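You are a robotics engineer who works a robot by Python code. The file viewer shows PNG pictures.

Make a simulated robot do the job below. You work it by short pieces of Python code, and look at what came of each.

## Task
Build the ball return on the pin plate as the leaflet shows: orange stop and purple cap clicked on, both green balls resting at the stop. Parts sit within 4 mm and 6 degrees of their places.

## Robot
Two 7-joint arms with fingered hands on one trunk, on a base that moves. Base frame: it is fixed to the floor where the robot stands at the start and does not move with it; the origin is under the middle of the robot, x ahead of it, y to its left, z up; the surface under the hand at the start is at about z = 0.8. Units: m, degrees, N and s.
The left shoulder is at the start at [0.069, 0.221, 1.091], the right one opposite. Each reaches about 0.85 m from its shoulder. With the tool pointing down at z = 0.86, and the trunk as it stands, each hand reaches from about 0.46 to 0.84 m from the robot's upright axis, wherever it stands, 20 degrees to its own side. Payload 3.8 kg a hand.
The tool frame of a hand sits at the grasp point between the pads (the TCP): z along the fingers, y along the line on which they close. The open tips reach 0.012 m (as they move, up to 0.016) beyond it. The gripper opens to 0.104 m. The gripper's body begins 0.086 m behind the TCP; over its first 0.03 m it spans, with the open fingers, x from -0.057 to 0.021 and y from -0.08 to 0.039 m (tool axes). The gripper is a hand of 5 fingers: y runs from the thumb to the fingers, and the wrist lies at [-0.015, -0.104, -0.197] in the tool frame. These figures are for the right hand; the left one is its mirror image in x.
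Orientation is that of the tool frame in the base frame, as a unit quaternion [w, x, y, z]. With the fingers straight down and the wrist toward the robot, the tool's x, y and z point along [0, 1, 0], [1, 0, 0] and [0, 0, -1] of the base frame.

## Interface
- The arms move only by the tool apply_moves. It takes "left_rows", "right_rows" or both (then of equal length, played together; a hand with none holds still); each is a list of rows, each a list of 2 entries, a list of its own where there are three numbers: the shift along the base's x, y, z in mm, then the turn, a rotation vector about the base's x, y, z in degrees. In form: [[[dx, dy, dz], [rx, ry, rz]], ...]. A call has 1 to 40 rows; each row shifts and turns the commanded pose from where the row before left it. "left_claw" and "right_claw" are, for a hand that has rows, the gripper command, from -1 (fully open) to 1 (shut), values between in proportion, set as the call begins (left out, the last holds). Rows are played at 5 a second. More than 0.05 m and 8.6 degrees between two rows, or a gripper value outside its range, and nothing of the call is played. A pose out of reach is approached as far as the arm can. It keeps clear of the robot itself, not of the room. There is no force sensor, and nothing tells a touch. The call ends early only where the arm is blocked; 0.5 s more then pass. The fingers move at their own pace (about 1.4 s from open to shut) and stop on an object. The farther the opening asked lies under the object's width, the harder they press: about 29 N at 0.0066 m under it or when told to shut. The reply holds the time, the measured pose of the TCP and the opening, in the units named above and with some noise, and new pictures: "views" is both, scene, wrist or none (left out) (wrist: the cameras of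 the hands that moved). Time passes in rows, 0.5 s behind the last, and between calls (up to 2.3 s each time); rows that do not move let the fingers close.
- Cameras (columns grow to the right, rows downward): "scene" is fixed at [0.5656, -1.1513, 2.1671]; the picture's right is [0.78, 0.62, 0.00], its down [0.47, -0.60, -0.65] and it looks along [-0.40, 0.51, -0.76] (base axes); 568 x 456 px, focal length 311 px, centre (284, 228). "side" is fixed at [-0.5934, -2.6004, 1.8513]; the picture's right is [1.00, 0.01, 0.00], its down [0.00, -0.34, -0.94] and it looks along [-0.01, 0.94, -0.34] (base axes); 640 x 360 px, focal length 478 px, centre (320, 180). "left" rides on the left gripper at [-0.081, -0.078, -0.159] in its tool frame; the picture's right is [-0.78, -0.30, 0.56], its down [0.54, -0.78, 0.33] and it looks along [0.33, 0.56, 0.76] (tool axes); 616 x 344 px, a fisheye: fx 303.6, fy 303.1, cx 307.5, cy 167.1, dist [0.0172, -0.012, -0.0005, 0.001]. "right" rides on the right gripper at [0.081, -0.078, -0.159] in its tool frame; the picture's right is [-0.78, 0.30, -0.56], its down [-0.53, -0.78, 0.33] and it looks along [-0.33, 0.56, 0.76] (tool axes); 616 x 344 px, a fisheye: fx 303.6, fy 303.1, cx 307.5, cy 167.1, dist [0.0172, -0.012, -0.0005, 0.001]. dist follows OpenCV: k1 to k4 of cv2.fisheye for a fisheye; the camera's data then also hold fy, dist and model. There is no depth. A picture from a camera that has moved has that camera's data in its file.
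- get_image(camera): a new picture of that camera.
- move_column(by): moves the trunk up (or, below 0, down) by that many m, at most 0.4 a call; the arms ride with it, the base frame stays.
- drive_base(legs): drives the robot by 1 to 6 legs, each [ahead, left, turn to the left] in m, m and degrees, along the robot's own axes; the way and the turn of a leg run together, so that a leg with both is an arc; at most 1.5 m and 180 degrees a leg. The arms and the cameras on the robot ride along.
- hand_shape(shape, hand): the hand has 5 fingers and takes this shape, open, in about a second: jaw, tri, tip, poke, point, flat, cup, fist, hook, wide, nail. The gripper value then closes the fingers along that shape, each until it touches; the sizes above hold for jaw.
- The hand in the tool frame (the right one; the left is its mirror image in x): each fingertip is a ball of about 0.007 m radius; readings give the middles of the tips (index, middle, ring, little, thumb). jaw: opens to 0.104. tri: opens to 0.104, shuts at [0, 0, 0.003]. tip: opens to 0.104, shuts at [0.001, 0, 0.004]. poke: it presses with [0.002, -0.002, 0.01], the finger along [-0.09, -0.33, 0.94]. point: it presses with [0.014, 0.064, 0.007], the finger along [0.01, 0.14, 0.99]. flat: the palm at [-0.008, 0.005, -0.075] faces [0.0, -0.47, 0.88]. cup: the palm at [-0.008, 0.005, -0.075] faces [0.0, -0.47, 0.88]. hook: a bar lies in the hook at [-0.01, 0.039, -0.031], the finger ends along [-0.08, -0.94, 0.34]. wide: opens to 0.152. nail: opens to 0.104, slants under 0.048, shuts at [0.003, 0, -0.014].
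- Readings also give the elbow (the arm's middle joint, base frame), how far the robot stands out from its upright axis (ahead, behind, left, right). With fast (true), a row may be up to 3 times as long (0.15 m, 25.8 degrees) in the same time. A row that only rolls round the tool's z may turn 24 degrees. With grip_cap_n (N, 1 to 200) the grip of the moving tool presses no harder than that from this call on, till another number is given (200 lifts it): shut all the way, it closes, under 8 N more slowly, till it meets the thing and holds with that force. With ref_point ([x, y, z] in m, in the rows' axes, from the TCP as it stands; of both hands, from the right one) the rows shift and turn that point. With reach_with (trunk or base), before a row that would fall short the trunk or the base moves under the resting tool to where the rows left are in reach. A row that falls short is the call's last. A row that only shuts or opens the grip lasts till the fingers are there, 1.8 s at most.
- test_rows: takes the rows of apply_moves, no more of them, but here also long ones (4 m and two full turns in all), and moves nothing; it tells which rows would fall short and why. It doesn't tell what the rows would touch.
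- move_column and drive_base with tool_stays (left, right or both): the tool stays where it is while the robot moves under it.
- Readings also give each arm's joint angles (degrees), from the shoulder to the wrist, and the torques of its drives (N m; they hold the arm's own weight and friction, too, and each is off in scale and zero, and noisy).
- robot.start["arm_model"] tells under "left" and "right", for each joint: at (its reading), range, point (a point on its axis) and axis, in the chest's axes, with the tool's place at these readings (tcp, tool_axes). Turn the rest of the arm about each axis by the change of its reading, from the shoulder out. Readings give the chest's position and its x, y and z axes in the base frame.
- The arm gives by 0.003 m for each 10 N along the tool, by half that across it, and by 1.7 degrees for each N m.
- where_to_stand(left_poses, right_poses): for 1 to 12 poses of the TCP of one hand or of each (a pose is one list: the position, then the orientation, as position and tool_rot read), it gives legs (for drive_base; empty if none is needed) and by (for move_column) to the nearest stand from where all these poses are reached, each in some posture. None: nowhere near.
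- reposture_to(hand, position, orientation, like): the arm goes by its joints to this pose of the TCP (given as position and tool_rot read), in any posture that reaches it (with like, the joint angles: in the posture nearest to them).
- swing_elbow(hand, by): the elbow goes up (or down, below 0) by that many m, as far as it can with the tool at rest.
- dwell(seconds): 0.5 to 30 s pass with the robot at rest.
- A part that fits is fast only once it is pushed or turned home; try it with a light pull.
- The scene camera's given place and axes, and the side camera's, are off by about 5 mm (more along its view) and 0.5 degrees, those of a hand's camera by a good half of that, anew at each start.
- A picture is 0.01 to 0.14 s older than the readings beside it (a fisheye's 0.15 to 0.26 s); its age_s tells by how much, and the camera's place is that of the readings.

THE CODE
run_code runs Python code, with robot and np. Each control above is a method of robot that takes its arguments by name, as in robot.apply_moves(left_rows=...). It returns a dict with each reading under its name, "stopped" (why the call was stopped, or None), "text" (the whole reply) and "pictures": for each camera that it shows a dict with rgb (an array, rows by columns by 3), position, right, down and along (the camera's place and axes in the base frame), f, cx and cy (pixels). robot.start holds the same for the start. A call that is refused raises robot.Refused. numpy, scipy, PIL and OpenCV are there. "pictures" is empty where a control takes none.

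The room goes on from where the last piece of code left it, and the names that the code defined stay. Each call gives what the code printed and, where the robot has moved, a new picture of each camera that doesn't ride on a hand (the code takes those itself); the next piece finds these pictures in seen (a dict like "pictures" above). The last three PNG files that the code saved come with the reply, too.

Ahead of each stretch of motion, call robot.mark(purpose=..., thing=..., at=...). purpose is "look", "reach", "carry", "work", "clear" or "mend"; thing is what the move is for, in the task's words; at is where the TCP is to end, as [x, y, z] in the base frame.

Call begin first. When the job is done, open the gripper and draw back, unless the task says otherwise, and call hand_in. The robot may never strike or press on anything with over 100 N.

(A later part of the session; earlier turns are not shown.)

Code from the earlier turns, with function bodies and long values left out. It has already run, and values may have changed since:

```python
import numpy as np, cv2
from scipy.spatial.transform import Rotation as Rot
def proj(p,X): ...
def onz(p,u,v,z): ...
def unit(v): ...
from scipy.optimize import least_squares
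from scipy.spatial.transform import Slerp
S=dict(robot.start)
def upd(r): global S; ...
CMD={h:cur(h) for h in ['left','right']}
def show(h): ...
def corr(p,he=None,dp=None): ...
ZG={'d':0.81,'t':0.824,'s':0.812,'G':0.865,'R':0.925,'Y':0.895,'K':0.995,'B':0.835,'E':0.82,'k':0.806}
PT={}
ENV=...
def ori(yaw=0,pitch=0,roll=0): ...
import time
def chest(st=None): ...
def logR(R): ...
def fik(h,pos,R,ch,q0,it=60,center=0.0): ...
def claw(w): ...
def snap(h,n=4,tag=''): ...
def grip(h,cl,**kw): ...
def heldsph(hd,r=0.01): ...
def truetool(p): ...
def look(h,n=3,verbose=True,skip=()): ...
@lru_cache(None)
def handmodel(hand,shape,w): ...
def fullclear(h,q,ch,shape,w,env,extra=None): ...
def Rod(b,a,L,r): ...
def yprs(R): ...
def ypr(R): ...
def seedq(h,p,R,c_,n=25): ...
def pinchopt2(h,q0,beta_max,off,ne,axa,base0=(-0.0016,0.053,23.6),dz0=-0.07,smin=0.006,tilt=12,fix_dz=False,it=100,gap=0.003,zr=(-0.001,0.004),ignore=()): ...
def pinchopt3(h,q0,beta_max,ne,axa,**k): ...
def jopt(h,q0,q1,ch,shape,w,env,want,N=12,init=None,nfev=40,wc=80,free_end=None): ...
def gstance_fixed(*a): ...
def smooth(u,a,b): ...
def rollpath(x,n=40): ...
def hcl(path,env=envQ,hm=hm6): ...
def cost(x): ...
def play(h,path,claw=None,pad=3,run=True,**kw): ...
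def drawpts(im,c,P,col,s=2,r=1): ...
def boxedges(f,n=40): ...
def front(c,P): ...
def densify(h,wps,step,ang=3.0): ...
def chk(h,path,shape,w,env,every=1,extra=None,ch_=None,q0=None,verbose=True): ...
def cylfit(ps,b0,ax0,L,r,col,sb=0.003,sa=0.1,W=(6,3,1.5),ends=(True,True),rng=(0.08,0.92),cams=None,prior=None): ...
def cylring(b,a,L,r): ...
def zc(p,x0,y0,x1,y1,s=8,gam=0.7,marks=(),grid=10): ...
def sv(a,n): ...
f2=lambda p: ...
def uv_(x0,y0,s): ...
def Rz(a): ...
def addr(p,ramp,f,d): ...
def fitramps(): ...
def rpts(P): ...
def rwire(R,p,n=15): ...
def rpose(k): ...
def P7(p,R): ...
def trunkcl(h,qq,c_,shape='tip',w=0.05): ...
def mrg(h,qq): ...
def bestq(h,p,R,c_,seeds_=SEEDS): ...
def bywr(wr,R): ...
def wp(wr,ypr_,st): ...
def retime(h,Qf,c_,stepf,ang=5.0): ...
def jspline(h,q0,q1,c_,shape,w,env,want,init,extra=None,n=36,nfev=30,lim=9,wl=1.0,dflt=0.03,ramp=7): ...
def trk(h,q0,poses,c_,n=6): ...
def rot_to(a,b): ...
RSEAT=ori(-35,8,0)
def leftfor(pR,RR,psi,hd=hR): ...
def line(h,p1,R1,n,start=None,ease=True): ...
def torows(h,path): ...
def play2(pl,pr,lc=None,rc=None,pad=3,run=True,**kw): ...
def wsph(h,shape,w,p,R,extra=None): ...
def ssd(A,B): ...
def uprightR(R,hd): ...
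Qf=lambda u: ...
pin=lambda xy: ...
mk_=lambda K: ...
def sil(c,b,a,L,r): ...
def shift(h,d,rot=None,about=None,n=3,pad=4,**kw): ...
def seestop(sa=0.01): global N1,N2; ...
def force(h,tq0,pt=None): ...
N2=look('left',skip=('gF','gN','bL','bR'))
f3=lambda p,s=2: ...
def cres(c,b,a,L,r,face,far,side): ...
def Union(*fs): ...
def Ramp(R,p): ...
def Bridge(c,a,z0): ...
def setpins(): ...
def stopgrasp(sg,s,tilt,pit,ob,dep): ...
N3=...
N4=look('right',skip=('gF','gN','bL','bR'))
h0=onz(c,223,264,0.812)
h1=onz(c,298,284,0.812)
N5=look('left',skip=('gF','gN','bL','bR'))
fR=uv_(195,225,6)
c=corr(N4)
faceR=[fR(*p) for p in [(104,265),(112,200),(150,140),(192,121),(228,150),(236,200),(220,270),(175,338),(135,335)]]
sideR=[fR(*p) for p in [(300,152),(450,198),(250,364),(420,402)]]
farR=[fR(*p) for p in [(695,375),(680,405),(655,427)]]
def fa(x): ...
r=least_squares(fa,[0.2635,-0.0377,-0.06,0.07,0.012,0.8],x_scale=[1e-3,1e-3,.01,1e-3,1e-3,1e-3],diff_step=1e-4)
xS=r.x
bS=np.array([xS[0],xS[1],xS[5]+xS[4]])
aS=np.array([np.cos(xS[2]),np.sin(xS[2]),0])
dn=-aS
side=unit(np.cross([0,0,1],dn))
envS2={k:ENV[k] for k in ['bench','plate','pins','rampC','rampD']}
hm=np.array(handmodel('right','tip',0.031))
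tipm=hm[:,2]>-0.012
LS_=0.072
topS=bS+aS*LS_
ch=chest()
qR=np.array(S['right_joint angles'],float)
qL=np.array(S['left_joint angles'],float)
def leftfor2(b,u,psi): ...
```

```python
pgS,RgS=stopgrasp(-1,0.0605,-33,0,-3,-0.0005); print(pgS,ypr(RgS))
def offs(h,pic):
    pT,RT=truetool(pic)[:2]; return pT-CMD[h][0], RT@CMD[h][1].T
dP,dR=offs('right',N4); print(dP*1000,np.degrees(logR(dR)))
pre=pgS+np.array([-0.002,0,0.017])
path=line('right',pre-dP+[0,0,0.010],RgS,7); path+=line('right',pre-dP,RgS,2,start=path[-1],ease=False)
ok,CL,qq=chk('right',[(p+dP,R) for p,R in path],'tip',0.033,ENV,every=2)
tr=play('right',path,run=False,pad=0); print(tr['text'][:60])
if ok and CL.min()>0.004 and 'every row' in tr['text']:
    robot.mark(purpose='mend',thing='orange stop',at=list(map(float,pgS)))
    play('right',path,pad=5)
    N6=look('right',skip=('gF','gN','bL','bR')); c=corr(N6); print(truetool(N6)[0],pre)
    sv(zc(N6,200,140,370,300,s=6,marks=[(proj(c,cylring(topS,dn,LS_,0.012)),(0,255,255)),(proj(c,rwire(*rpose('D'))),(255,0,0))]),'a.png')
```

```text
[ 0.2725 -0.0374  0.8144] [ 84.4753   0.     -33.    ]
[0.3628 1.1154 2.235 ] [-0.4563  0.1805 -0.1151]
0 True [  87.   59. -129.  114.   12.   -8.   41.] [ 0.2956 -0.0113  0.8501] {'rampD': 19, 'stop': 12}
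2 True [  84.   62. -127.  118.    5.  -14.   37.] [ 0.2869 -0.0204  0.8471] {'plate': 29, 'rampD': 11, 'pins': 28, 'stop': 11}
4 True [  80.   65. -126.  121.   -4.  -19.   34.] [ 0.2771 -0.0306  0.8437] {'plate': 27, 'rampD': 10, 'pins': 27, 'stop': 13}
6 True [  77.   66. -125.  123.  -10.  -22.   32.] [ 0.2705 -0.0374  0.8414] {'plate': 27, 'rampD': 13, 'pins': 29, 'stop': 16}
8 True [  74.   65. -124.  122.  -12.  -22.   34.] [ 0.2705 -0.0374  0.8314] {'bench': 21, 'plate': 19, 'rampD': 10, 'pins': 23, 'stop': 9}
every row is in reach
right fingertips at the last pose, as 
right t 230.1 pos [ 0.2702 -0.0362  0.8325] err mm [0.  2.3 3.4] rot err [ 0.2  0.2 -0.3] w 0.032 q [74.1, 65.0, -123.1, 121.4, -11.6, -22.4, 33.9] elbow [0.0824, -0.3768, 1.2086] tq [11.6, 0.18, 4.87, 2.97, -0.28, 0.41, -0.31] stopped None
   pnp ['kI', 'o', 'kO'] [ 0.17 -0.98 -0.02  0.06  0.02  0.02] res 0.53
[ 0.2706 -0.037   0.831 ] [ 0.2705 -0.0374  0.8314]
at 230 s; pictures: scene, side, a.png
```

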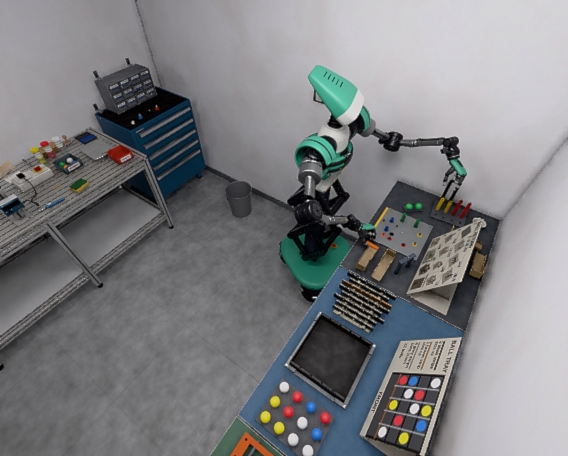

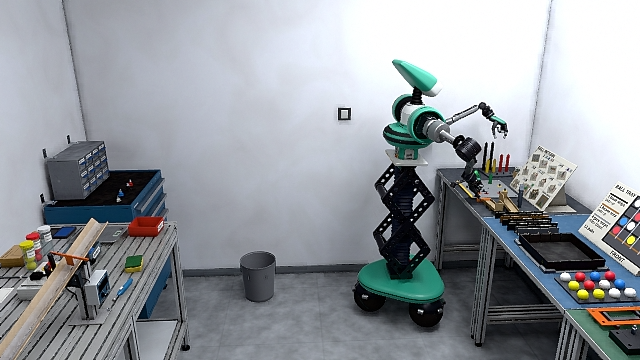

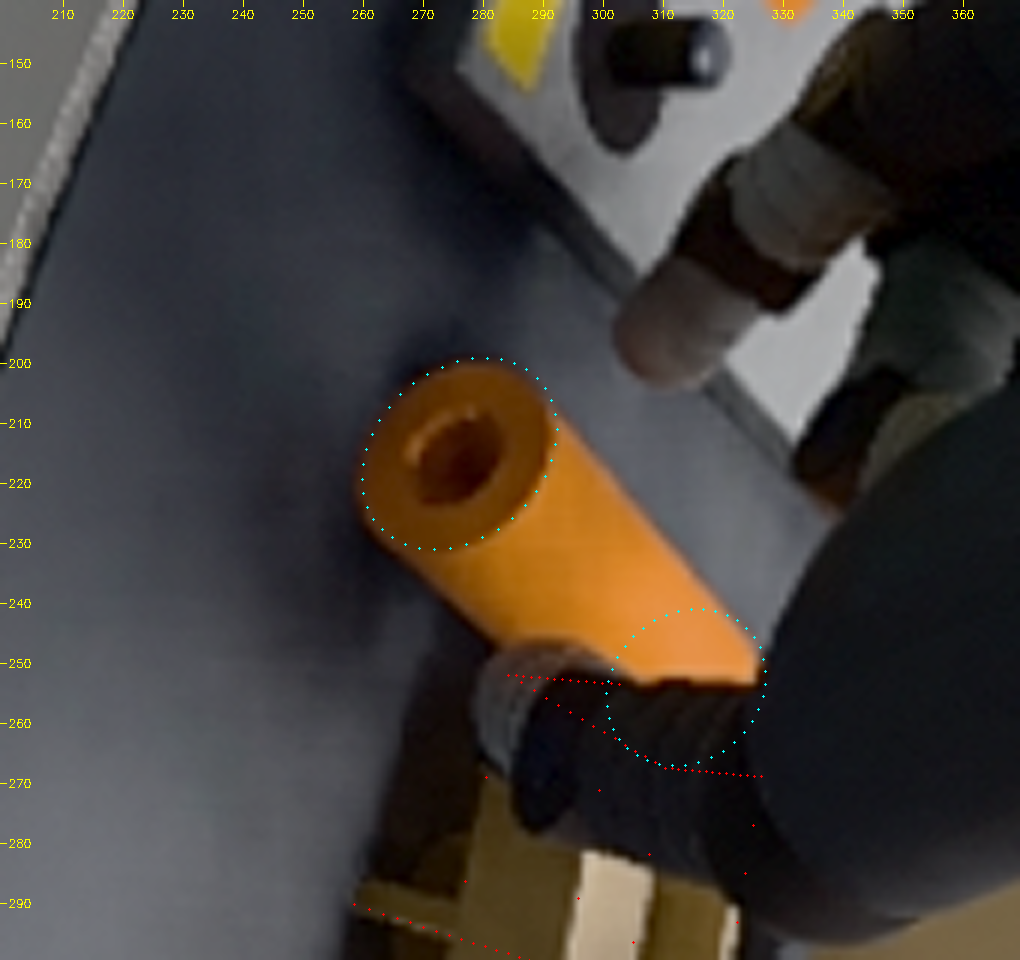

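```python
dP,dR=offs('right',N6)
tgt=pgS+[0,0,-0.0005]
path=line('right',tgt-dP,CMD['right'][1],4)
play('right',path,pad=2)
grip('right',1,grip_cap_n=11); upd(robot.dwell(seconds=0.5)); show('right')
N7=look('right',skip=('gF','gN','bL','bR')); c=corr(N7); pT,RT=truetool(N7)[:2]
b,a,sd,info=cylfit([N7],bS,aS,0.072,0.0122,'o',sb=[0.001,0.002,0.0005],sa=0.03,W=(3,2,1.5),rng=(0.45,0.9))
t0_,t4_=pT+RT@N7['tips'][0],pT+RT@N7['tips'][4]; print(b,a,'tips',t0_,t4_,'mid-axis',(lambda v:v-(v@a)*a)((t0_+t4_)/2-b),((t0_+t4_)/2-b)@a)
sv(zc(N7,240,160,380,280,s=7,marks=[(proj(c,cylring(b,a,LS_,0.0122)),(0,255,255))]),'a.png')
```

```text
right t 231.4 pos [ 0.2737 -0.0378  0.813 ] err mm [1.6 1.2 0.9] rot err [ 0.2  0.2 -0.3] w 0.032 q [69.6, 63.5, -120.4, 118.1, -15.4, -21.6, 36.5] elbow [0.081, -0.373, 1.1964] tq [12.21, 0.74, 4.78, 2.75, -0.24, 0.41, -0.27] stopped None
grip 0.0194 [[0.0003, 0.0147, 0.0048], [-0.0078, -0.0042, -0.0532], [-0.0253, -0.0073, -0.0615], [-0.0354, -0.008, -0.0673], [0.0002, -0.0175, 0.003]] None
right t 233.5 pos [ 0.2739 -0.0377  0.8131] err mm [1.8 1.3 1. ] rot err [ 0.2  0.2 -0.3] w 0.0194 q [69.6, 63.5, -120.4, 118.1, -15.4, -21.6, 36.5] elbow [0.081, -0.373, 1.1964] tq [11.87, 0.67, 4.48, 2.73, -0.18, 0.43, -0.36] stopped None
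   pnp ['o', 'kO'] [-0.62 -0.17  0.03  0.03 -0.08 -0.01] res 0.38
[ 0.2629 -0.0382  0.8123] [ 0.9988 -0.0476 -0.0136] tips [ 0.2751 -0.023   0.8101] [ 0.2712 -0.0553  0.8106] mid-axis [-0.     -0.0004 -0.0018] 0.010320922733595365
at 233 s; pictures: scene, side, a.png
```

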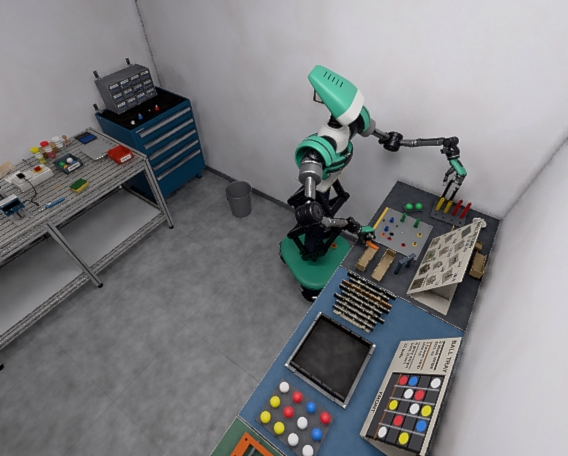

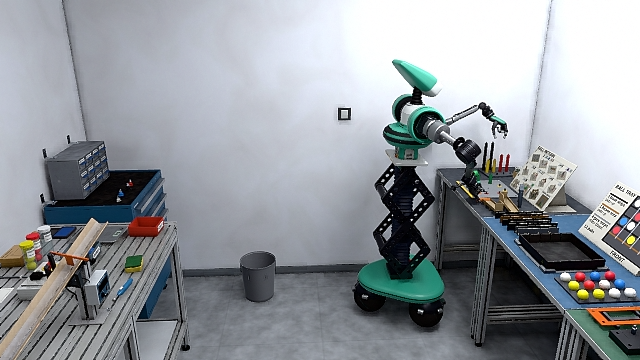

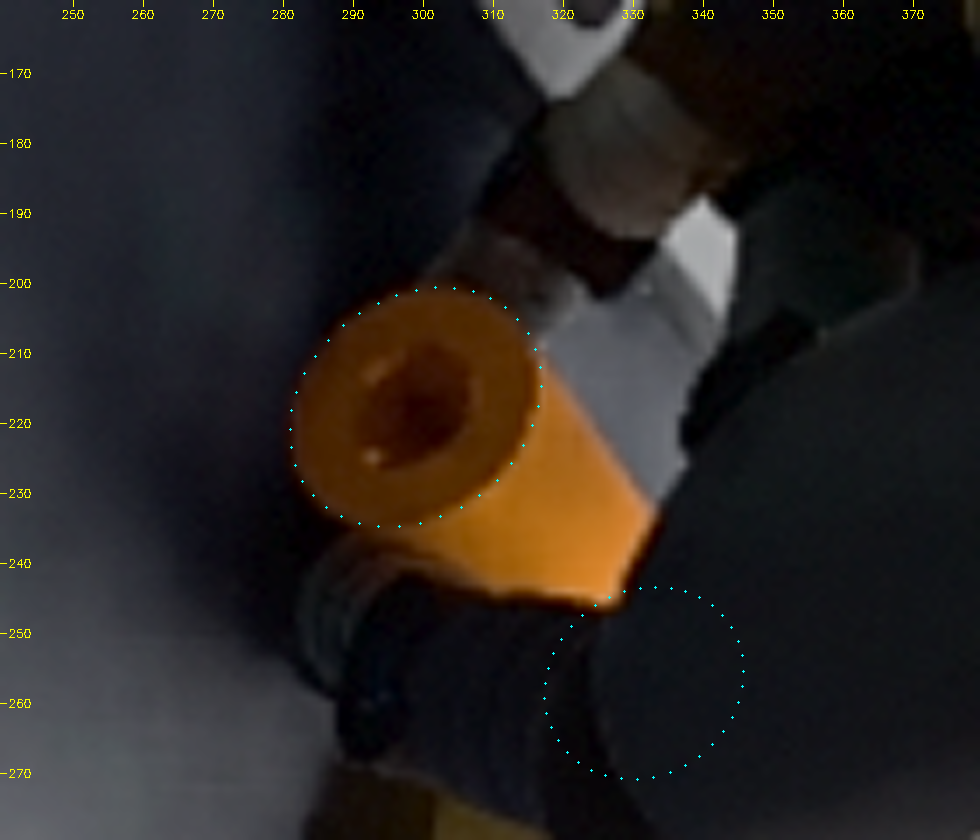

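```python
hS=dict(b=RT.T@(b-pT),ax=RT.T@a,L=0.072,r=0.0122,col='o'); exS=heldsph(hS,0.0122); ENV.pop('stop',None)
p0,R0s=CMD['right']
robot.mark(purpose='carry',thing='orange stop',at=[0.40,0.08,1.02])
play('right',[(p0+[0,0.002,0.003],R0s),(p0+[0,0.005,0.009],R0s),(p0+[0,0.008,0.018],R0s),(p0+[0,0.01,0.03],R0s)],pad=3)
N8=look('right',skip=('gF','gN','bL','bR')); N9=look('left',skip=('gF','gN','bL','bR')); pT,RT=truetool(N8)[:2]
b,a=pT+RT@hS['b'],RT@hS['ax']
sv(np.hstack([zc(N8,240,160,380,280,s=6,marks=[(proj(corr(N8),cylring(b,a,LS_,0.0122)),(0,255,255))]),zc(N9,536,180,616,300,s=6,marks=[(proj(corr(N9),cylring(b,a,LS_,0.0122)),(0,255,255))])]),'a.png')
```

```text
right t 235.0 pos [ 0.2724 -0.0281  0.8403] err mm [ 0.3  0.9 -1.8] rot err [ 0.2  0.2 -0.3] w 0.0194 q [77.5, 63.7, -125.3, 122.7, -9.3, -24.0, 33.8] elbow [0.0896, -0.3722, 1.2137] tq [11.27, -0.47, 5.23, 3.17, -0.31, 0.43, -0.29] stopped None
   pnp ['rN', 'kI', 'o', 'kO'] [ 0.56 -0.15  0.16 -0.03  0.06  0.03] res 0.47
   pnp ['yL', 'yR', 'rF', 'rN', 'kI', 'o', 'kO'] [ 1.09  0.    0.25  0.03  0.06 -0.09] res 0.49
at 235 s; pictures: scene, side, a.png
```

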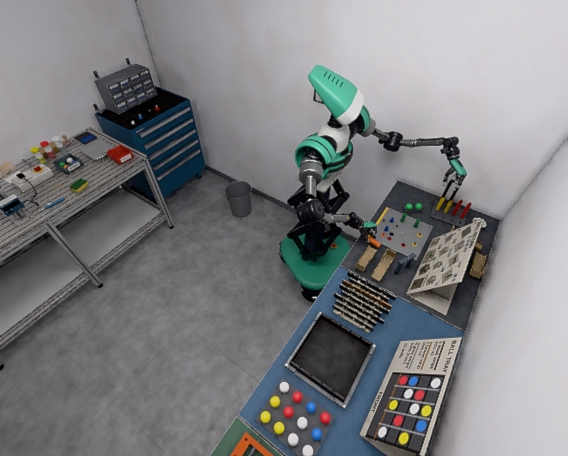

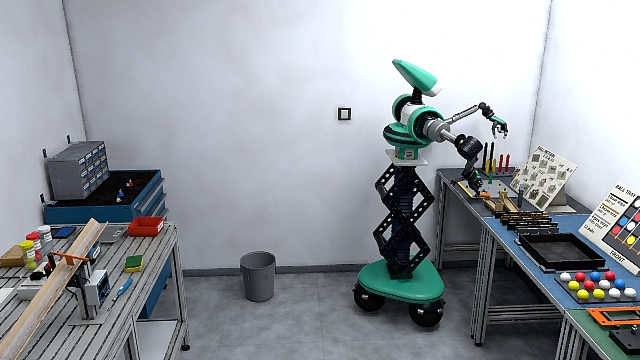

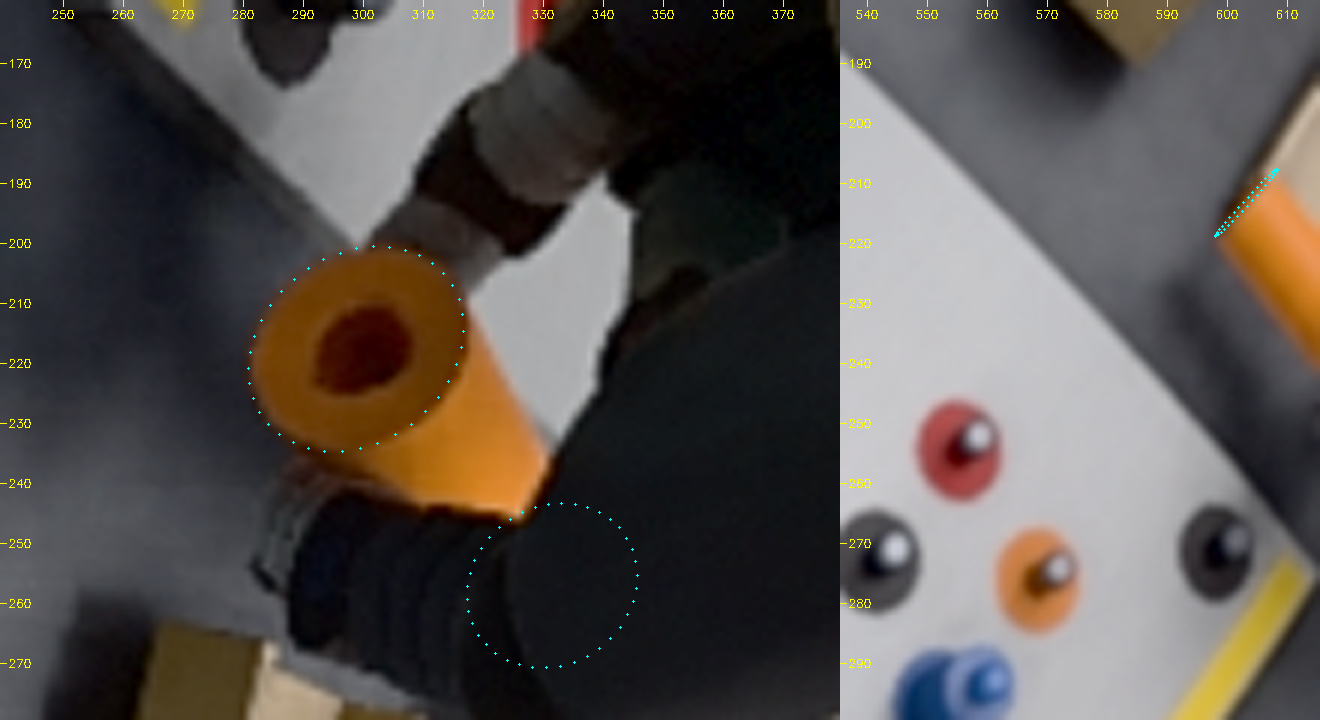

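```python
ch=chest()
pH=np.array([0.40,0.075,1.01]); RH=ori(125,-15,-78); uH=RH@hS['ax']
pL,RLh=leftfor2(pH+RH@hS['b'],uH,15); print(uH,pL,ypr(RLh))
p0,R0s=CMD['right']; m_=(p0+np.array([0.012,0.015,0.05]),Slerp([0,1],Rot.from_matrix([R0s,RH]))(0.15).as_matrix())
pr=line('right',*m_,3,ease=False)+line('right',pH,RH,11,start=m_); pl=line('left',pL+uH*0.04,RLh,14)
print([round(ssd(wsph('left','tip',0.036,*a),wsph('right','tip',0.024,*b,exS))*1000) for a,b in zip(pl,pr)], ssd(wsph('left','tip',0.036,pL,RLh),wsph('right','tip',0.024,pH,RH)))
okR,CR,_=chk('right',pr,'tip',0.024,ENV,every=3,extra=exS); okL,CLl,_=chk('left',pl,'tip',0.036,ENV,every=7)
tr=play2(pl,pr,run=False); print(tr['text'][:60])
if okR and okL and min(CR.min(),CLl.min())>0.012 and 'every row is in reach' in tr['text']:
    play2(pl,pr,lc=claw(0.034),pad=5)
    upd(robot.dwell(seconds=0.5))
    M1=snap('left',n=3); M2=snap('right',n=3)
    pT,RT=truetool(M2)[:2]; b,a=pT+RT@hS['b'],RT@hS['ax']
    sv(np.hstack([zc(M1,260,170,400,300,s=6,marks=[(proj(corr(M1),cylring(b,a,LS_,0.0122)),(0,255,255))]),zc(M2,250,170,380,300,s=6,marks=[(proj(corr(M2),cylring(b,a,LS_,0.0122)),(0,255,255))])]),'a.png')
```

```text
[0.4515 0.599  0.6613] [0.4264 0.1086 1.0469] [-19.653   -7.1956 -46.3028]
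[379, 358, 335, 314, 288, 260, 230, 197, 159, 123, 90, 62, 40, 24] 0.035874102831127914
0 True [  80.   65. -126.  125.  -10.  -23.   31.] [ 0.2761 -0.024   0.8587] {'rampD': 25}
3 True [  85.   66. -127.  128.  -11.  -21.   25.] [ 0.2903 -0.0092  0.8984] {}
6 True [  85.   65. -123.  125.  -20.  -15.   23.] [0.3222 0.0153 0.9308] {}
9 True [  77.   63. -108.  118.  -34.   -3.   21.] [0.3619 0.0457 0.9712] {}
12 True [ 64.  60. -88. 111. -41.  10.  13.] [0.3938 0.0702 1.0037] {}
13 True [ 62.  59. -85. 109. -41.  13.  10.] [0.4   0.075 1.01 ] {}
0 True [ 52.  31. -23.  82.  57. -78.  11.] [0.4831 0.3237 1.0886] {}
7 True [ 50.  21. -24.  80.  63. -80.  18.] [0.4609 0.2141 1.0799] {}
13 True [ 49.  13. -24.  76.  67. -79.  21.] [0.4444 0.1326 1.0733] {}
every row is in reach
left fingertips at the last pose, as n
left t 238.9 pos [0.4425 0.1297 1.0732] err mm [-1.9 -2.9 -0.1] rot err [ 0.1  0.1 -0.2] w 0.0342 q [49.0, 13.2, -24.3, 76.6, 66.9, -79.4, 21.6] elbow [0.1153, 0.3817, 1.0956] tq [16.53, -1.83, 4.76, 6.82, 0.67, 0.78, 0.03] stopped None
right t 238.9 pos [0.4    0.0779 1.0112] err mm [0.  2.9 1.2] rot err [ 0.2  0.  -0.3] w 0.0195 q [65.4, 58.5, -89.1, 109.3, -36.7, 10.8, 7.5] elbow [0.1002, -0.3519, 1.1912] tq [14.68, 0.92, 7.23, 1.54, 0.31, 0.05, -0.32] stopped None
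at 239 s; pictures: scene, side, a.png
```

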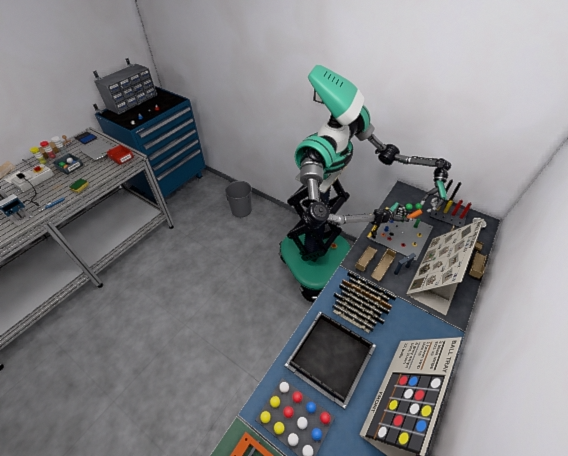

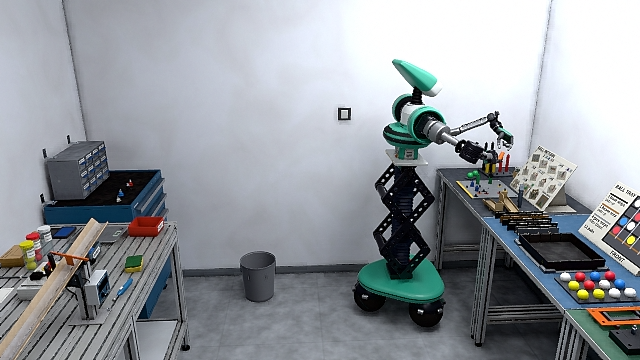

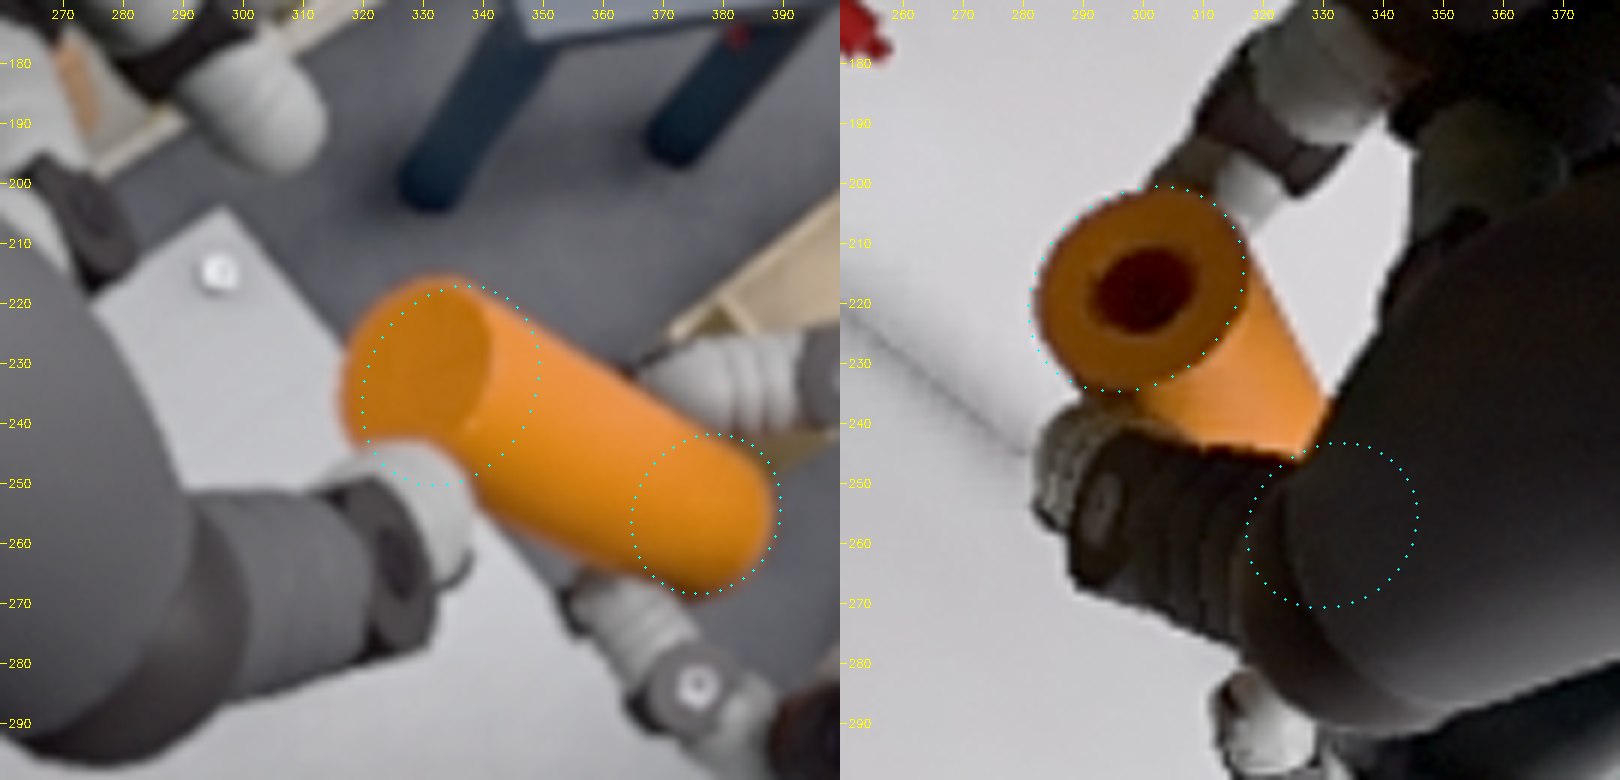

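```python
f1=uv_(260,170,6); f2_=uv_(250,170,6); c1=corr(M1); c2=corr(M2)
top1=[f1(*p) for p in [(340,395),(355,330),(390,290),(435,275),(478,300),(492,350),(485,400),(465,432),(350,432)]]
side1=[f1(*p) for p in [(550,325),(680,397),(500,522),(600,568)]]; foot1=[f1(*p) for p in [(765,470),(772,520),(750,570),(715,597)]]
foot2=[f2_(*p) for p in [(196,305),(225,235),(280,198),(330,190),(385,210),(410,265),(390,330),(340,375),(280,393),(220,370)]]; side2=[f2_(*p) for p in [(430,290),(480,385)]]
e1=unit(np.cross(a,[0,0,1])); e2=np.cross(a,e1)
def fa(x):
    A=unit(a+x[3]*e1+x[4]*e2)
    return np.r_[cres(c1,x[:3],A,0.072,x[8],foot1,top1,side1)/0.4,cres(c2,x[:3]+x[5:8],A,0.072,x[8],foot2,[],side2)/0.4,x[5:8]/0.0012,(x[8]-0.0122)/0.0002]
r=least_squares(fa,np.r_[b,0,0,0,0,0,0.0122],x_scale=[1e-3]*3+[.01,.01]+[1e-3]*4,diff_step=None); print(r.x,np.sqrt(np.diag(np.linalg.inv(r.jac.T@r.jac))),np.round(r.fun,1))
bW=r.x[:3]; aW=unit(a+r.x[3]*e1+r.x[4]*e2); print(bW-b,aW,np.degrees(np.arccos(aW@a)))
sv(np.hstack([zc(M1,260,170,400,300,s=6,marks=[(proj(c1,cylring(bW,aW,LS_,0.0122)),(0,255,255))]),zc(M2,250,170,380,300,s=6,marks=[(proj(c2,cylring(bW+r.x[5:8],aW,LS_,0.0122)),(0,255,255))])]),'a.png')
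print(M1['tips'][[0,4]])
```

```text
[0.396  0.0726 1.0043 0.0497 0.0623 0.0004 0.0001 0.0006 0.0121] [0.0002 0.0005 0.0008 0.0044 0.0045 0.0005 0.001  0.0008 0.0001] [-0.8 -1.4 -0.2  1.6 -2.  -0.5  0.2 -0.2 -2.4 -2.6 -0.2  0.3 -2.5  2.3  4.4  1.4  2.5  1.   0.7  0.5 -0.2 -1.2  0.3  1.4  0.8 -1.  -0.9 -0.1  0.2  0.3  0.1  0.5 -0.7]
[-0.0003  0.0007  0.0001] [0.5195 0.5957 0.6126] 4.558379626516633
[[-0.0005  0.0241  0.0037]
 [-0.0005 -0.0255  0.0029]]
at 239 s; pictures: a.png
```

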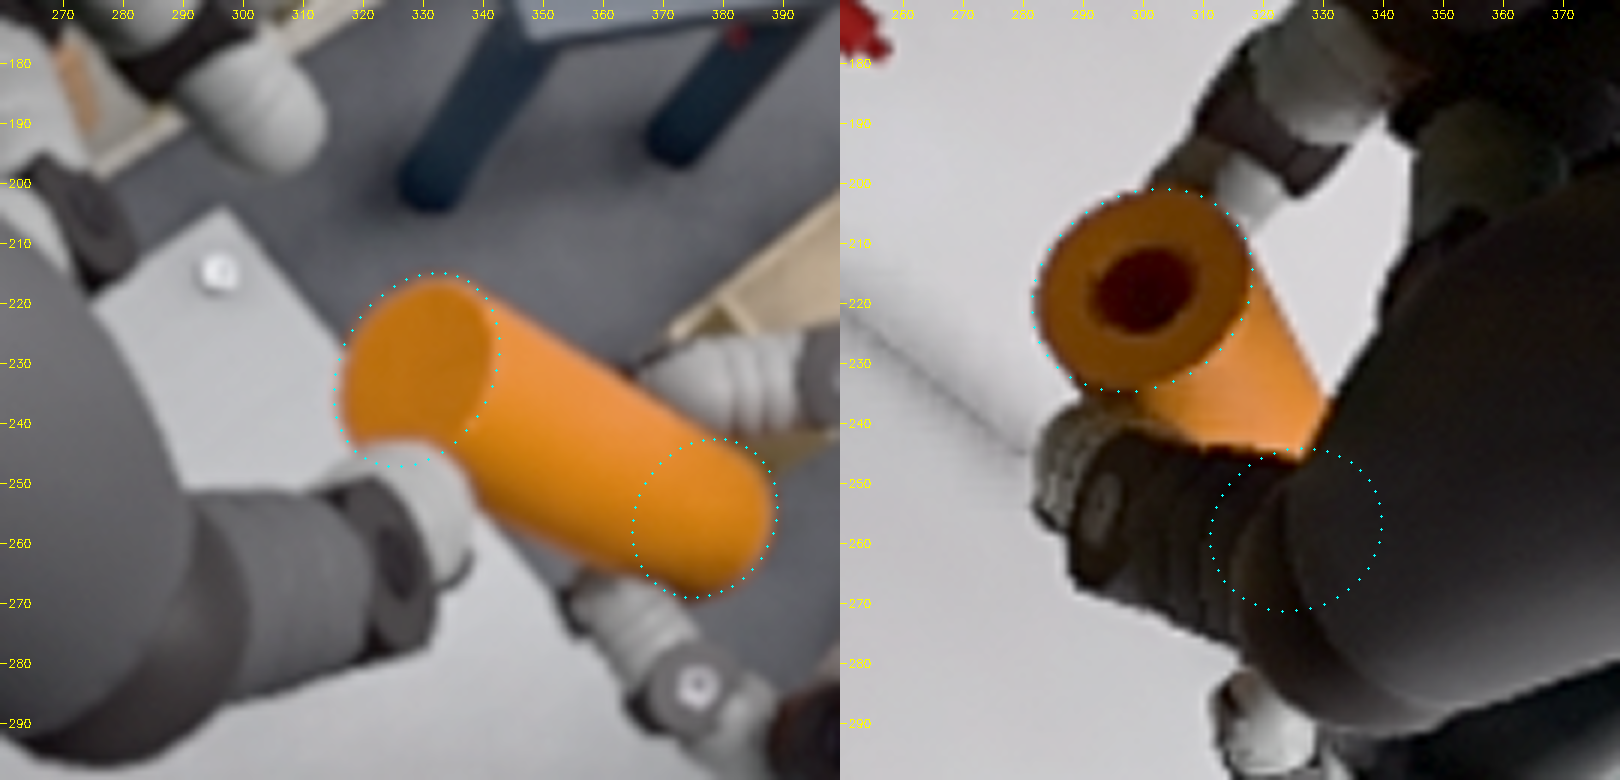

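```python
pL,RLh=leftfor2(bW,aW,15); pL=pL-aW*0.0005
dP,dR=offs('left',M1); print(dP*1000)
path=line('left',pL+aW*0.022-dP,dR.T@RLh,3,ease=False); path+=line('left',pL-dP,dR.T@RLh,5,start=path[-1])
envT_={'stop':Rod(bW,aW,0.072,0.0122)}
ok,CL,qq=chk('left',[(p+dP,dR@R) for p,R in path],'tip',0.034,envT_,every=1)
if ok and CL.min()>0.0015:
    robot.mark(purpose='reach',thing='orange stop',at=list(map(float,pL)))
    play('left',path,pad=4)
    M3=snap('left',n=3); c1=corr(M3); pT,RT=truetool(M3)[:2]
    b3,a3,sd,info=cylfit([M3],bW,aW,0.072,0.0121,'o',sb=0.0012,sa=0.02,W=(3,2,1.5),rng=(0.25,0.7))
    mid=pT+RT@(M3['tips'][0]+M3['tips'][4])/2
    for bb,aa in((bW,aW),(b3,a3)):
        v=mid-bb; print('s',v@aa,'axis from mid in tool',RT.T@((v@aa)*aa-v),RT.T@aa)
    sv(zc(M3,250,160,400,290,s=7,marks=[(proj(c1,cylring(b3,a3,LS_,0.0121)),(0,255,255)),(proj(c1,cylring(bW,aW,LS_,0.0121)),(255,0,0))]),'a.png')
```

```text
[-1.3802 -1.6341  0.055 ]
0 True [ 49.  13. -25.  75.  67. -80.  21.] [0.4422 0.1287 1.0681] {'stop': 16}
1 True [ 50.  12. -25.  73.  68. -80.  21.] [0.4414 0.1265 1.0627] {'stop': 11}
2 True [ 50.  11. -25.  71.  69. -81.  21.] [0.4406 0.1243 1.0574] {'stop': 7}
3 True [ 49.  11. -25.  72.  68. -81.  21.] [0.4389 0.1224 1.0554] {'stop': 5}
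4 True [ 49.  11. -25.  72.  68. -80.  21.] [0.4363 0.1194 1.0524] {'stop': 4}
5 True [ 48.  11. -25.  73.  68. -80.  22.] [0.4335 0.1161 1.049 ] {'stop': 4}
6 True [ 47.  11. -26.  74.  68. -80.  22.] [0.4309 0.1131 1.0459] {'stop': 4}
7 True [ 47.  11. -26.  74.  67. -79.  22.] [0.4292 0.1112 1.0439] {'stop': 4}
left t 241.9 pos [0.428  0.109  1.0454] err mm [-2.6 -3.8  1.5] rot err [ 0.  -0.  -0.1] w 0.0342 q [47.6, 12.6, -27.3, 75.1, 69.0, -78.6, 23.2] elbow [0.1121, 0.379, 1.084] tq [16.87, -1.58, 4.9, 7.27, 0.69, 0.69, 0.05] stopped None
s 0.06010036126836227 axis from mid in tool [0.0035 0.0014 0.0002] [-0.002   0.1418 -0.9899]
s 0.06256534470519905 axis from mid in tool [0.0025 0.0016 0.0002] [-0.0196  0.1378 -0.9903]
at 242 s; pictures: scene, side, a.png
```

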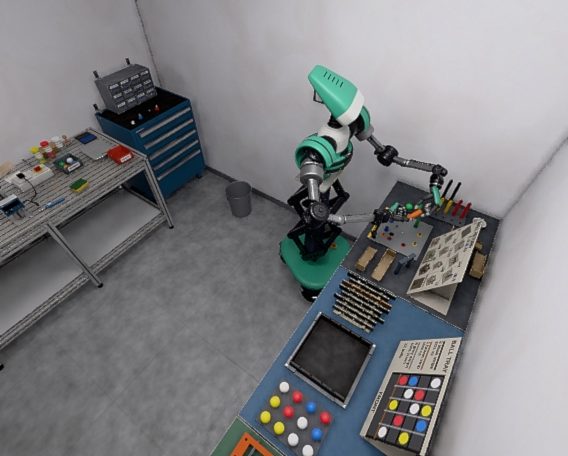

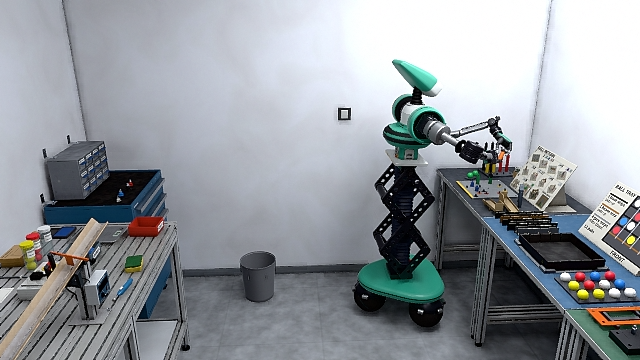

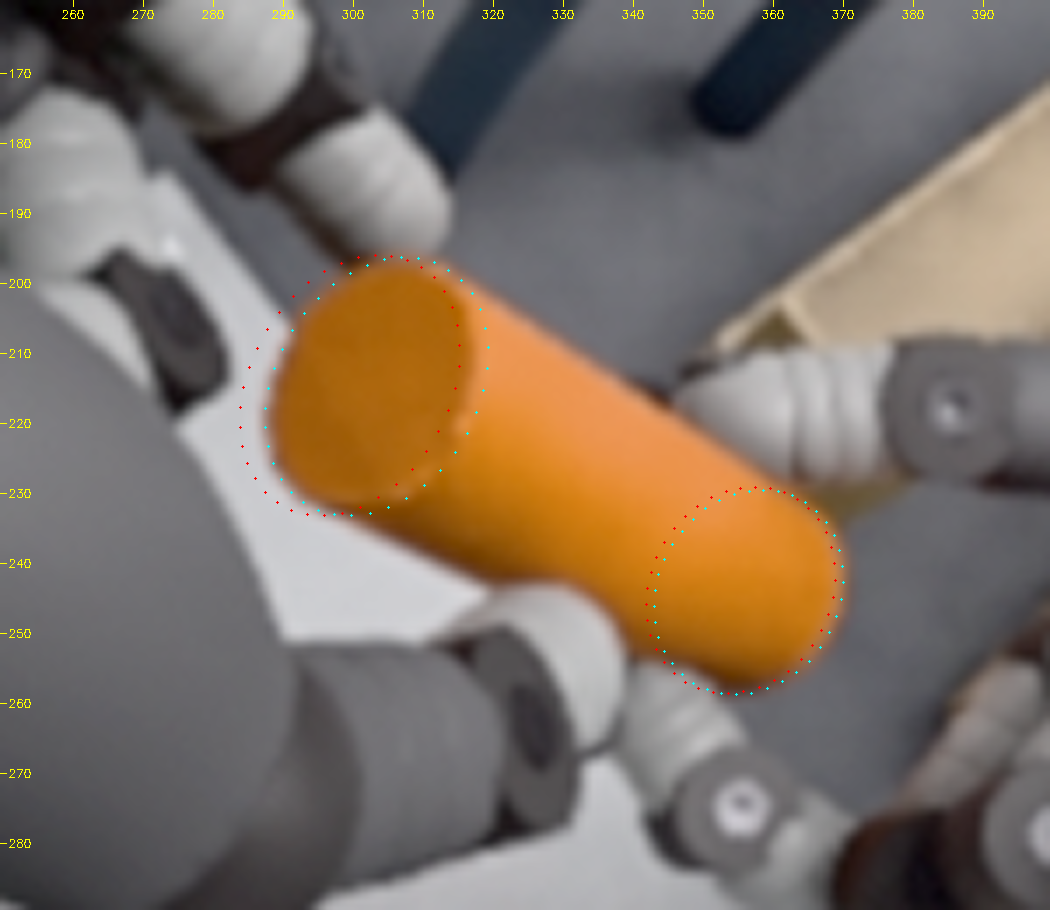

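```python
def centring(h,b,a,col='o',L=0.072,r=0.0121,rng=(0.25,0.7)):
    M=snap(h,n=3); pT,RT=truetool(M)[:2]
    b3,a3,sd,info=cylfit([M],b,a,L,r,col,sb=0.0012,sa=0.02,W=(3,2,1.5),rng=rng)
    mid=pT+RT@(M['tips'][0]+M['tips'][4])/2; v=mid-b3; o=RT.T@((v@a3)*a3-v)
    print('s %.1f'%(v@a3*1000),'axis from mid in tool',o*1000,RT.T@a3); return M,b3,a3,o
shift('left',CMD['left'][1]@np.array([0.0021,0.001,0]),n=1,pad=4)
M3,b3,a3,o=centring('left',b3,a3)
print(S['left_position'],S['right_position'])
sv(zc(M3,250,160,400,290,s=7,marks=[(proj(corr(M3),cylring(b3,a3,LS_,0.0121)),(0,255,255))]),'a.png')
```

```text
left t 243.1 pos [0.4296 0.1112 1.0448] err mm [-2.1 -2.7  2.7] rot err [ 0.  -0.  -0.1] w 0.0342 q [47.7, 12.5, -27.2, 74.6, 69.1, -78.4, 22.8] elbow [0.1123, 0.3753, 1.0882] tq [16.35, -0.88, 5.06, 6.92, 0.76, 0.72, -0.01] stopped None
s 64.2 axis from mid in tool [1.3845 1.4077 0.189 ] [-0.014   0.1466 -0.9891]
[0.4296, 0.1112, 1.0448] [0.4001, 0.0778, 1.0112]
at 243 s; pictures: scene, side, a.png
```

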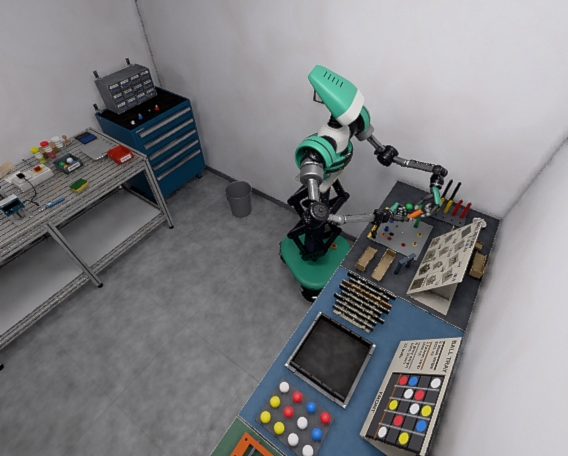

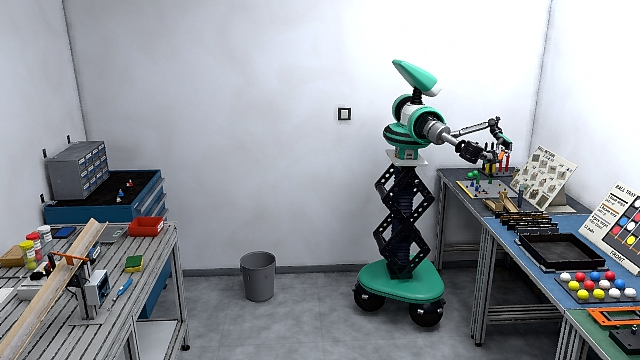

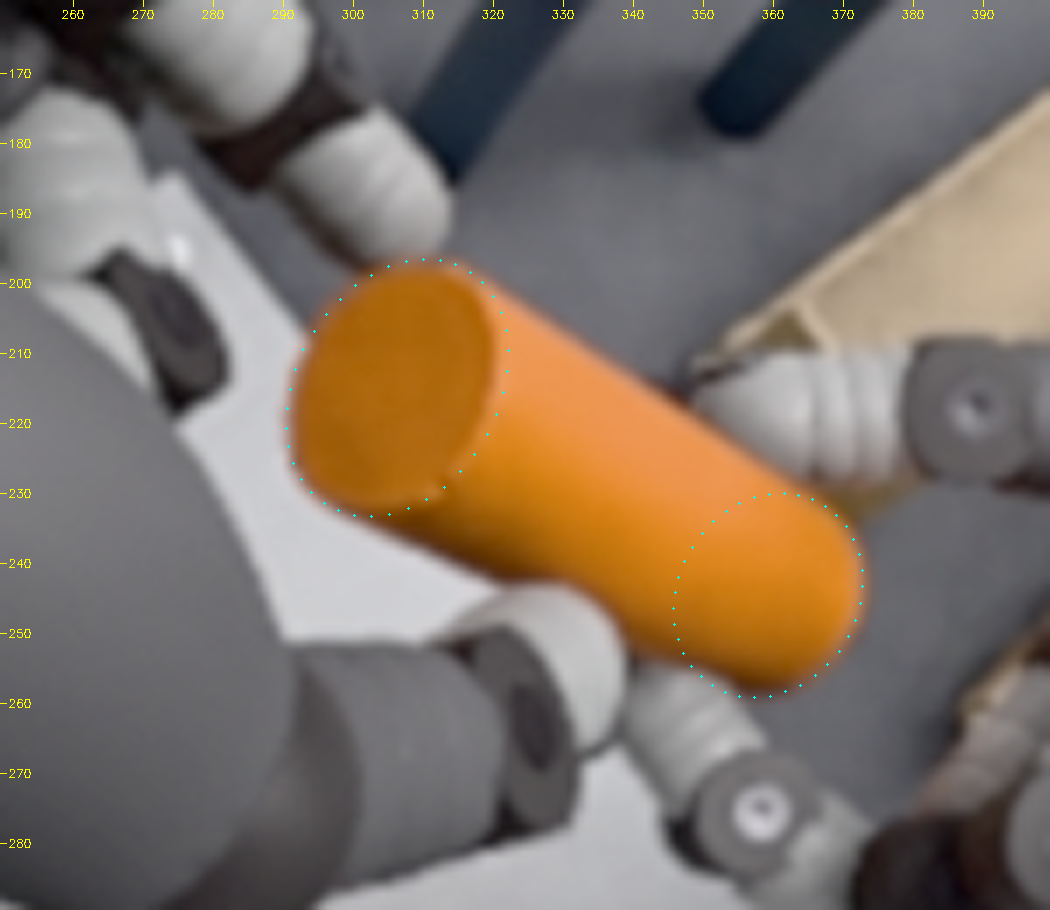

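```python
grip('left',1,grip_cap_n=10); upd(robot.dwell(seconds=0.5)); show('left'); print(S['left_fingertips'][::4])
M3,b3,a3,o=centring('left',b3,a3)
sv(zc(M3,250,160,400,290,s=7,marks=[(proj(corr(M3),cylring(b3,a3,LS_,0.0121)),(0,255,255))]),'a.png')
```

```text
grip 0.0207 [[-0.0014, 0.0137, 0.0036], [0.0071, -0.0037, -0.0491], [0.0248, -0.0069, -0.0575], [0.0362, -0.0079, -0.0643], [-0.0003, -0.0198, 0.0032]] None
left t 244.7 pos [0.4295 0.1113 1.0447] err mm [-2.2 -2.6  2.6] rot err [ 0.  -0.  -0.1] w 0.0195 q [47.7, 12.5, -27.2, 74.6, 69.1, -78.5, 22.8] elbow [0.1123, 0.3753, 1.0882] tq [16.66, -1.26, 4.97, 7.36, 0.65, 0.82, 0.06] stopped None
[[0.001, 0.0135, 0.0038], [-0.0003, -0.0198, 0.0032]]
s 62.8 axis from mid in tool [0.7503 1.9459 0.237 ] [-0.0158  0.1269 -0.9918]
at 245 s; pictures: scene, side, a.png
```

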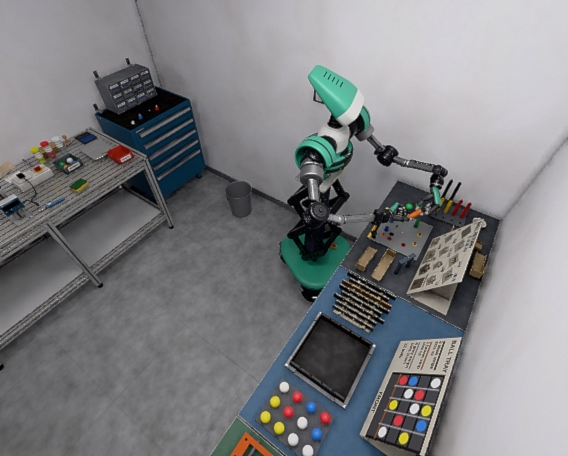

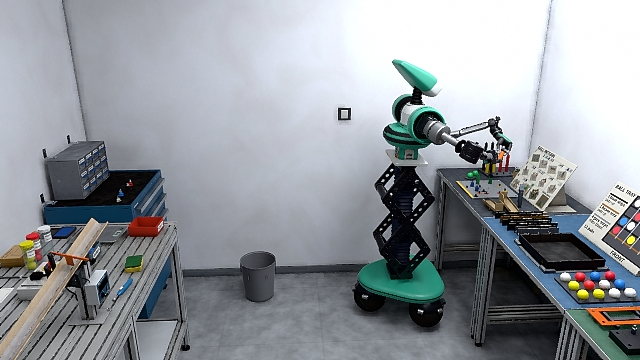

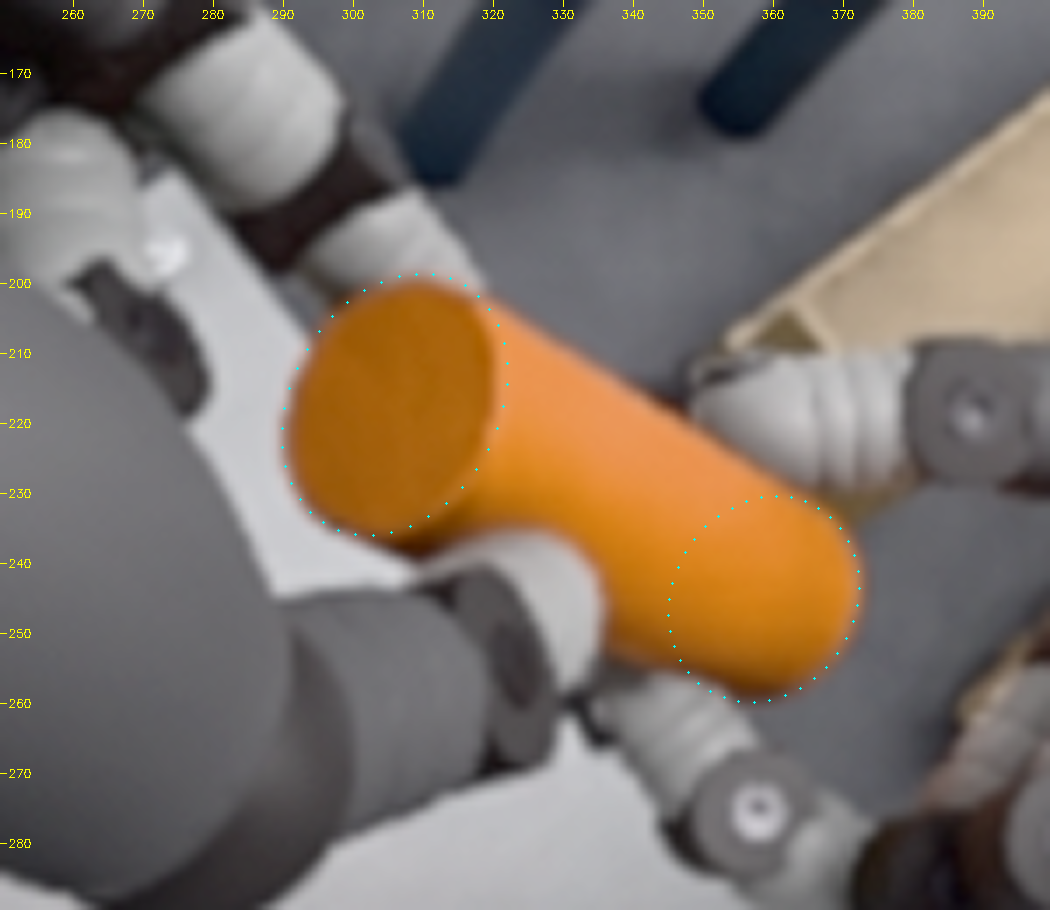

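```python
robot.mark(purpose='clear',thing='orange stop',at=[0.34,-0.12,0.97])
grip('right',claw(0.046))
pT,RT=truetool(M3)[:2]
hL=dict(b=RT.T@(b3-pT),ax=RT.T@a3,L=0.072,r=0.0121,col='o'); exL=heldsph(hL,0.0121)
ch=chest(); qR=np.array(S['right_joint angles'],float)
p0,R0s=CMD['right']
pr=line('right',p0-R0s[:,2]*0.02-a3*0.025,R0s,3,ease=False)
q_=fik('right',*pr[-1],ch,qR)[0]
pW=np.array([0.345,-0.125,0.965]); RW=ori(6,0,5)
qW=bestq('right',pW,RW,ch,[[30,50,-40,105,10,-70,15]])[1]; print(q_.round(),qW.round())
CMD0=CMD['right']; CMD['right']=pr[-1]
pr+=retime('right',lambda u:q_+np.outer(u,qW-q_),ch,lambda u:0.035,ang=8); CMD['right']=CMD0
RsL=uprightR(ori(-35,8,0),hL); dPL,dRL=offs('left',M3)
pHovL=np.r_[PT['o'],ZG['d']+0.021]-RsL@hL['b']
n=len(pr); wait=5
pl=[CMD['left']]*wait+line('left',pHovL+[0,0,0.04]-dPL,RsL,n-wait); pl+=line('left',pHovL-dPL,RsL,5,start=pl[-1])
prr=pr+[pr[-1]]*5
print(len(pl),[round(ssd(wsph('left','tip',0.024,*a,exL),wsph('right','tip',0.046,*b))*1000) for a,b in zip(pl,prr)])
okR,CR,_=chk('right',pr,'tip',0.046,ENV,every=4); okL,CLl,_=chk('left',pl,'tip',0.024,ENV,every=6,extra=exL)
tr=play2(pl,prr,run=False,pad=0); print(tr['text'][:200])
```

```text
grip 0.0463 [[-0.0003, 0.0301, 0.0034], [-0.0084, -0.0044, -0.0464], [-0.0248, -0.0056, -0.0558], [-0.0362, -0.008, -0.0621], [0.0002, -0.0313, 0.0025]] None
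[ 57.  65. -83. 114. -35.  12.   1.] [ 12.  64. -23. 126.  41. -65.  46.]
27 [11, 20, 31, 15, 4, 9, 22, 36, 50, 58, 65, 71, 80, 92, 104, 115, 108, 96, 92, 95, 103, 114, 116, 120, 125, 129, 132]
0 True [ 63.  61. -87. 111. -36.  12.   5.] [0.3902 0.0666 1.0061] {}
4 True [ 53.  65. -77. 116. -27.   5.   5.] [0.3941 0.0398 1.0163] {}
8 True [ 45.  65. -67. 118. -14. -11.  17.] [0.4283 0.0024 1.0317] {}
12 True [ 42.  67. -62. 120.  -1. -27.  31.] [ 0.4379 -0.0448  1.0217] {}
16 True [ 42.  70. -59. 123.  17. -41.  44.] [ 0.4169 -0.0883  0.9959] {}
20 True [ 42.  75. -57. 125.  39. -53.  55.] [ 0.3633 -0.1194  0.9696] {}
21 True [ 42.  77. -56. 126.  45. -56.  57.] [ 0.345 -0.125  0.965] {}
0 True [ 48.  13. -27.  74.  69. -78.  22.] [0.4317 0.1139 1.0421] {}
6 True [ 46.  14. -28.  78.  67. -78.  22.] [0.4227 0.1111 1.0342] {}
12 True [ 38.  19. -37.  97.  53. -73.  21.] [0.3755 0.0962 0.9928] {}
18 True [ 31.  24. -48. 112.  31. -68.  22.] [0.3254 0.0805 0.9487] {}
24 True [ 27.  25. -53. 113.  21. -64.  22.] [0.3102 0.0758 0.9104] {'pbR': 24, 'pins': 22}
26 True [ 26.  25. -54. 111.  20. -62.  22.] [0.3102 0.0758 0.8954] {'bench': 29, 'plate': 19, 'pbR': 17, 'pins': 7}
every row is in reach
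left fingertips at the last pose, as now bent (base frame): [[0.319, 0.065, 0.895], [0.304, 0.086, 0.955], [0.313, 0.102, 0.962], [0.317, 0.113, 0.966], [0.292, 0.084, 0.893]]
ri
at 246 s; pictures: scene, side
```

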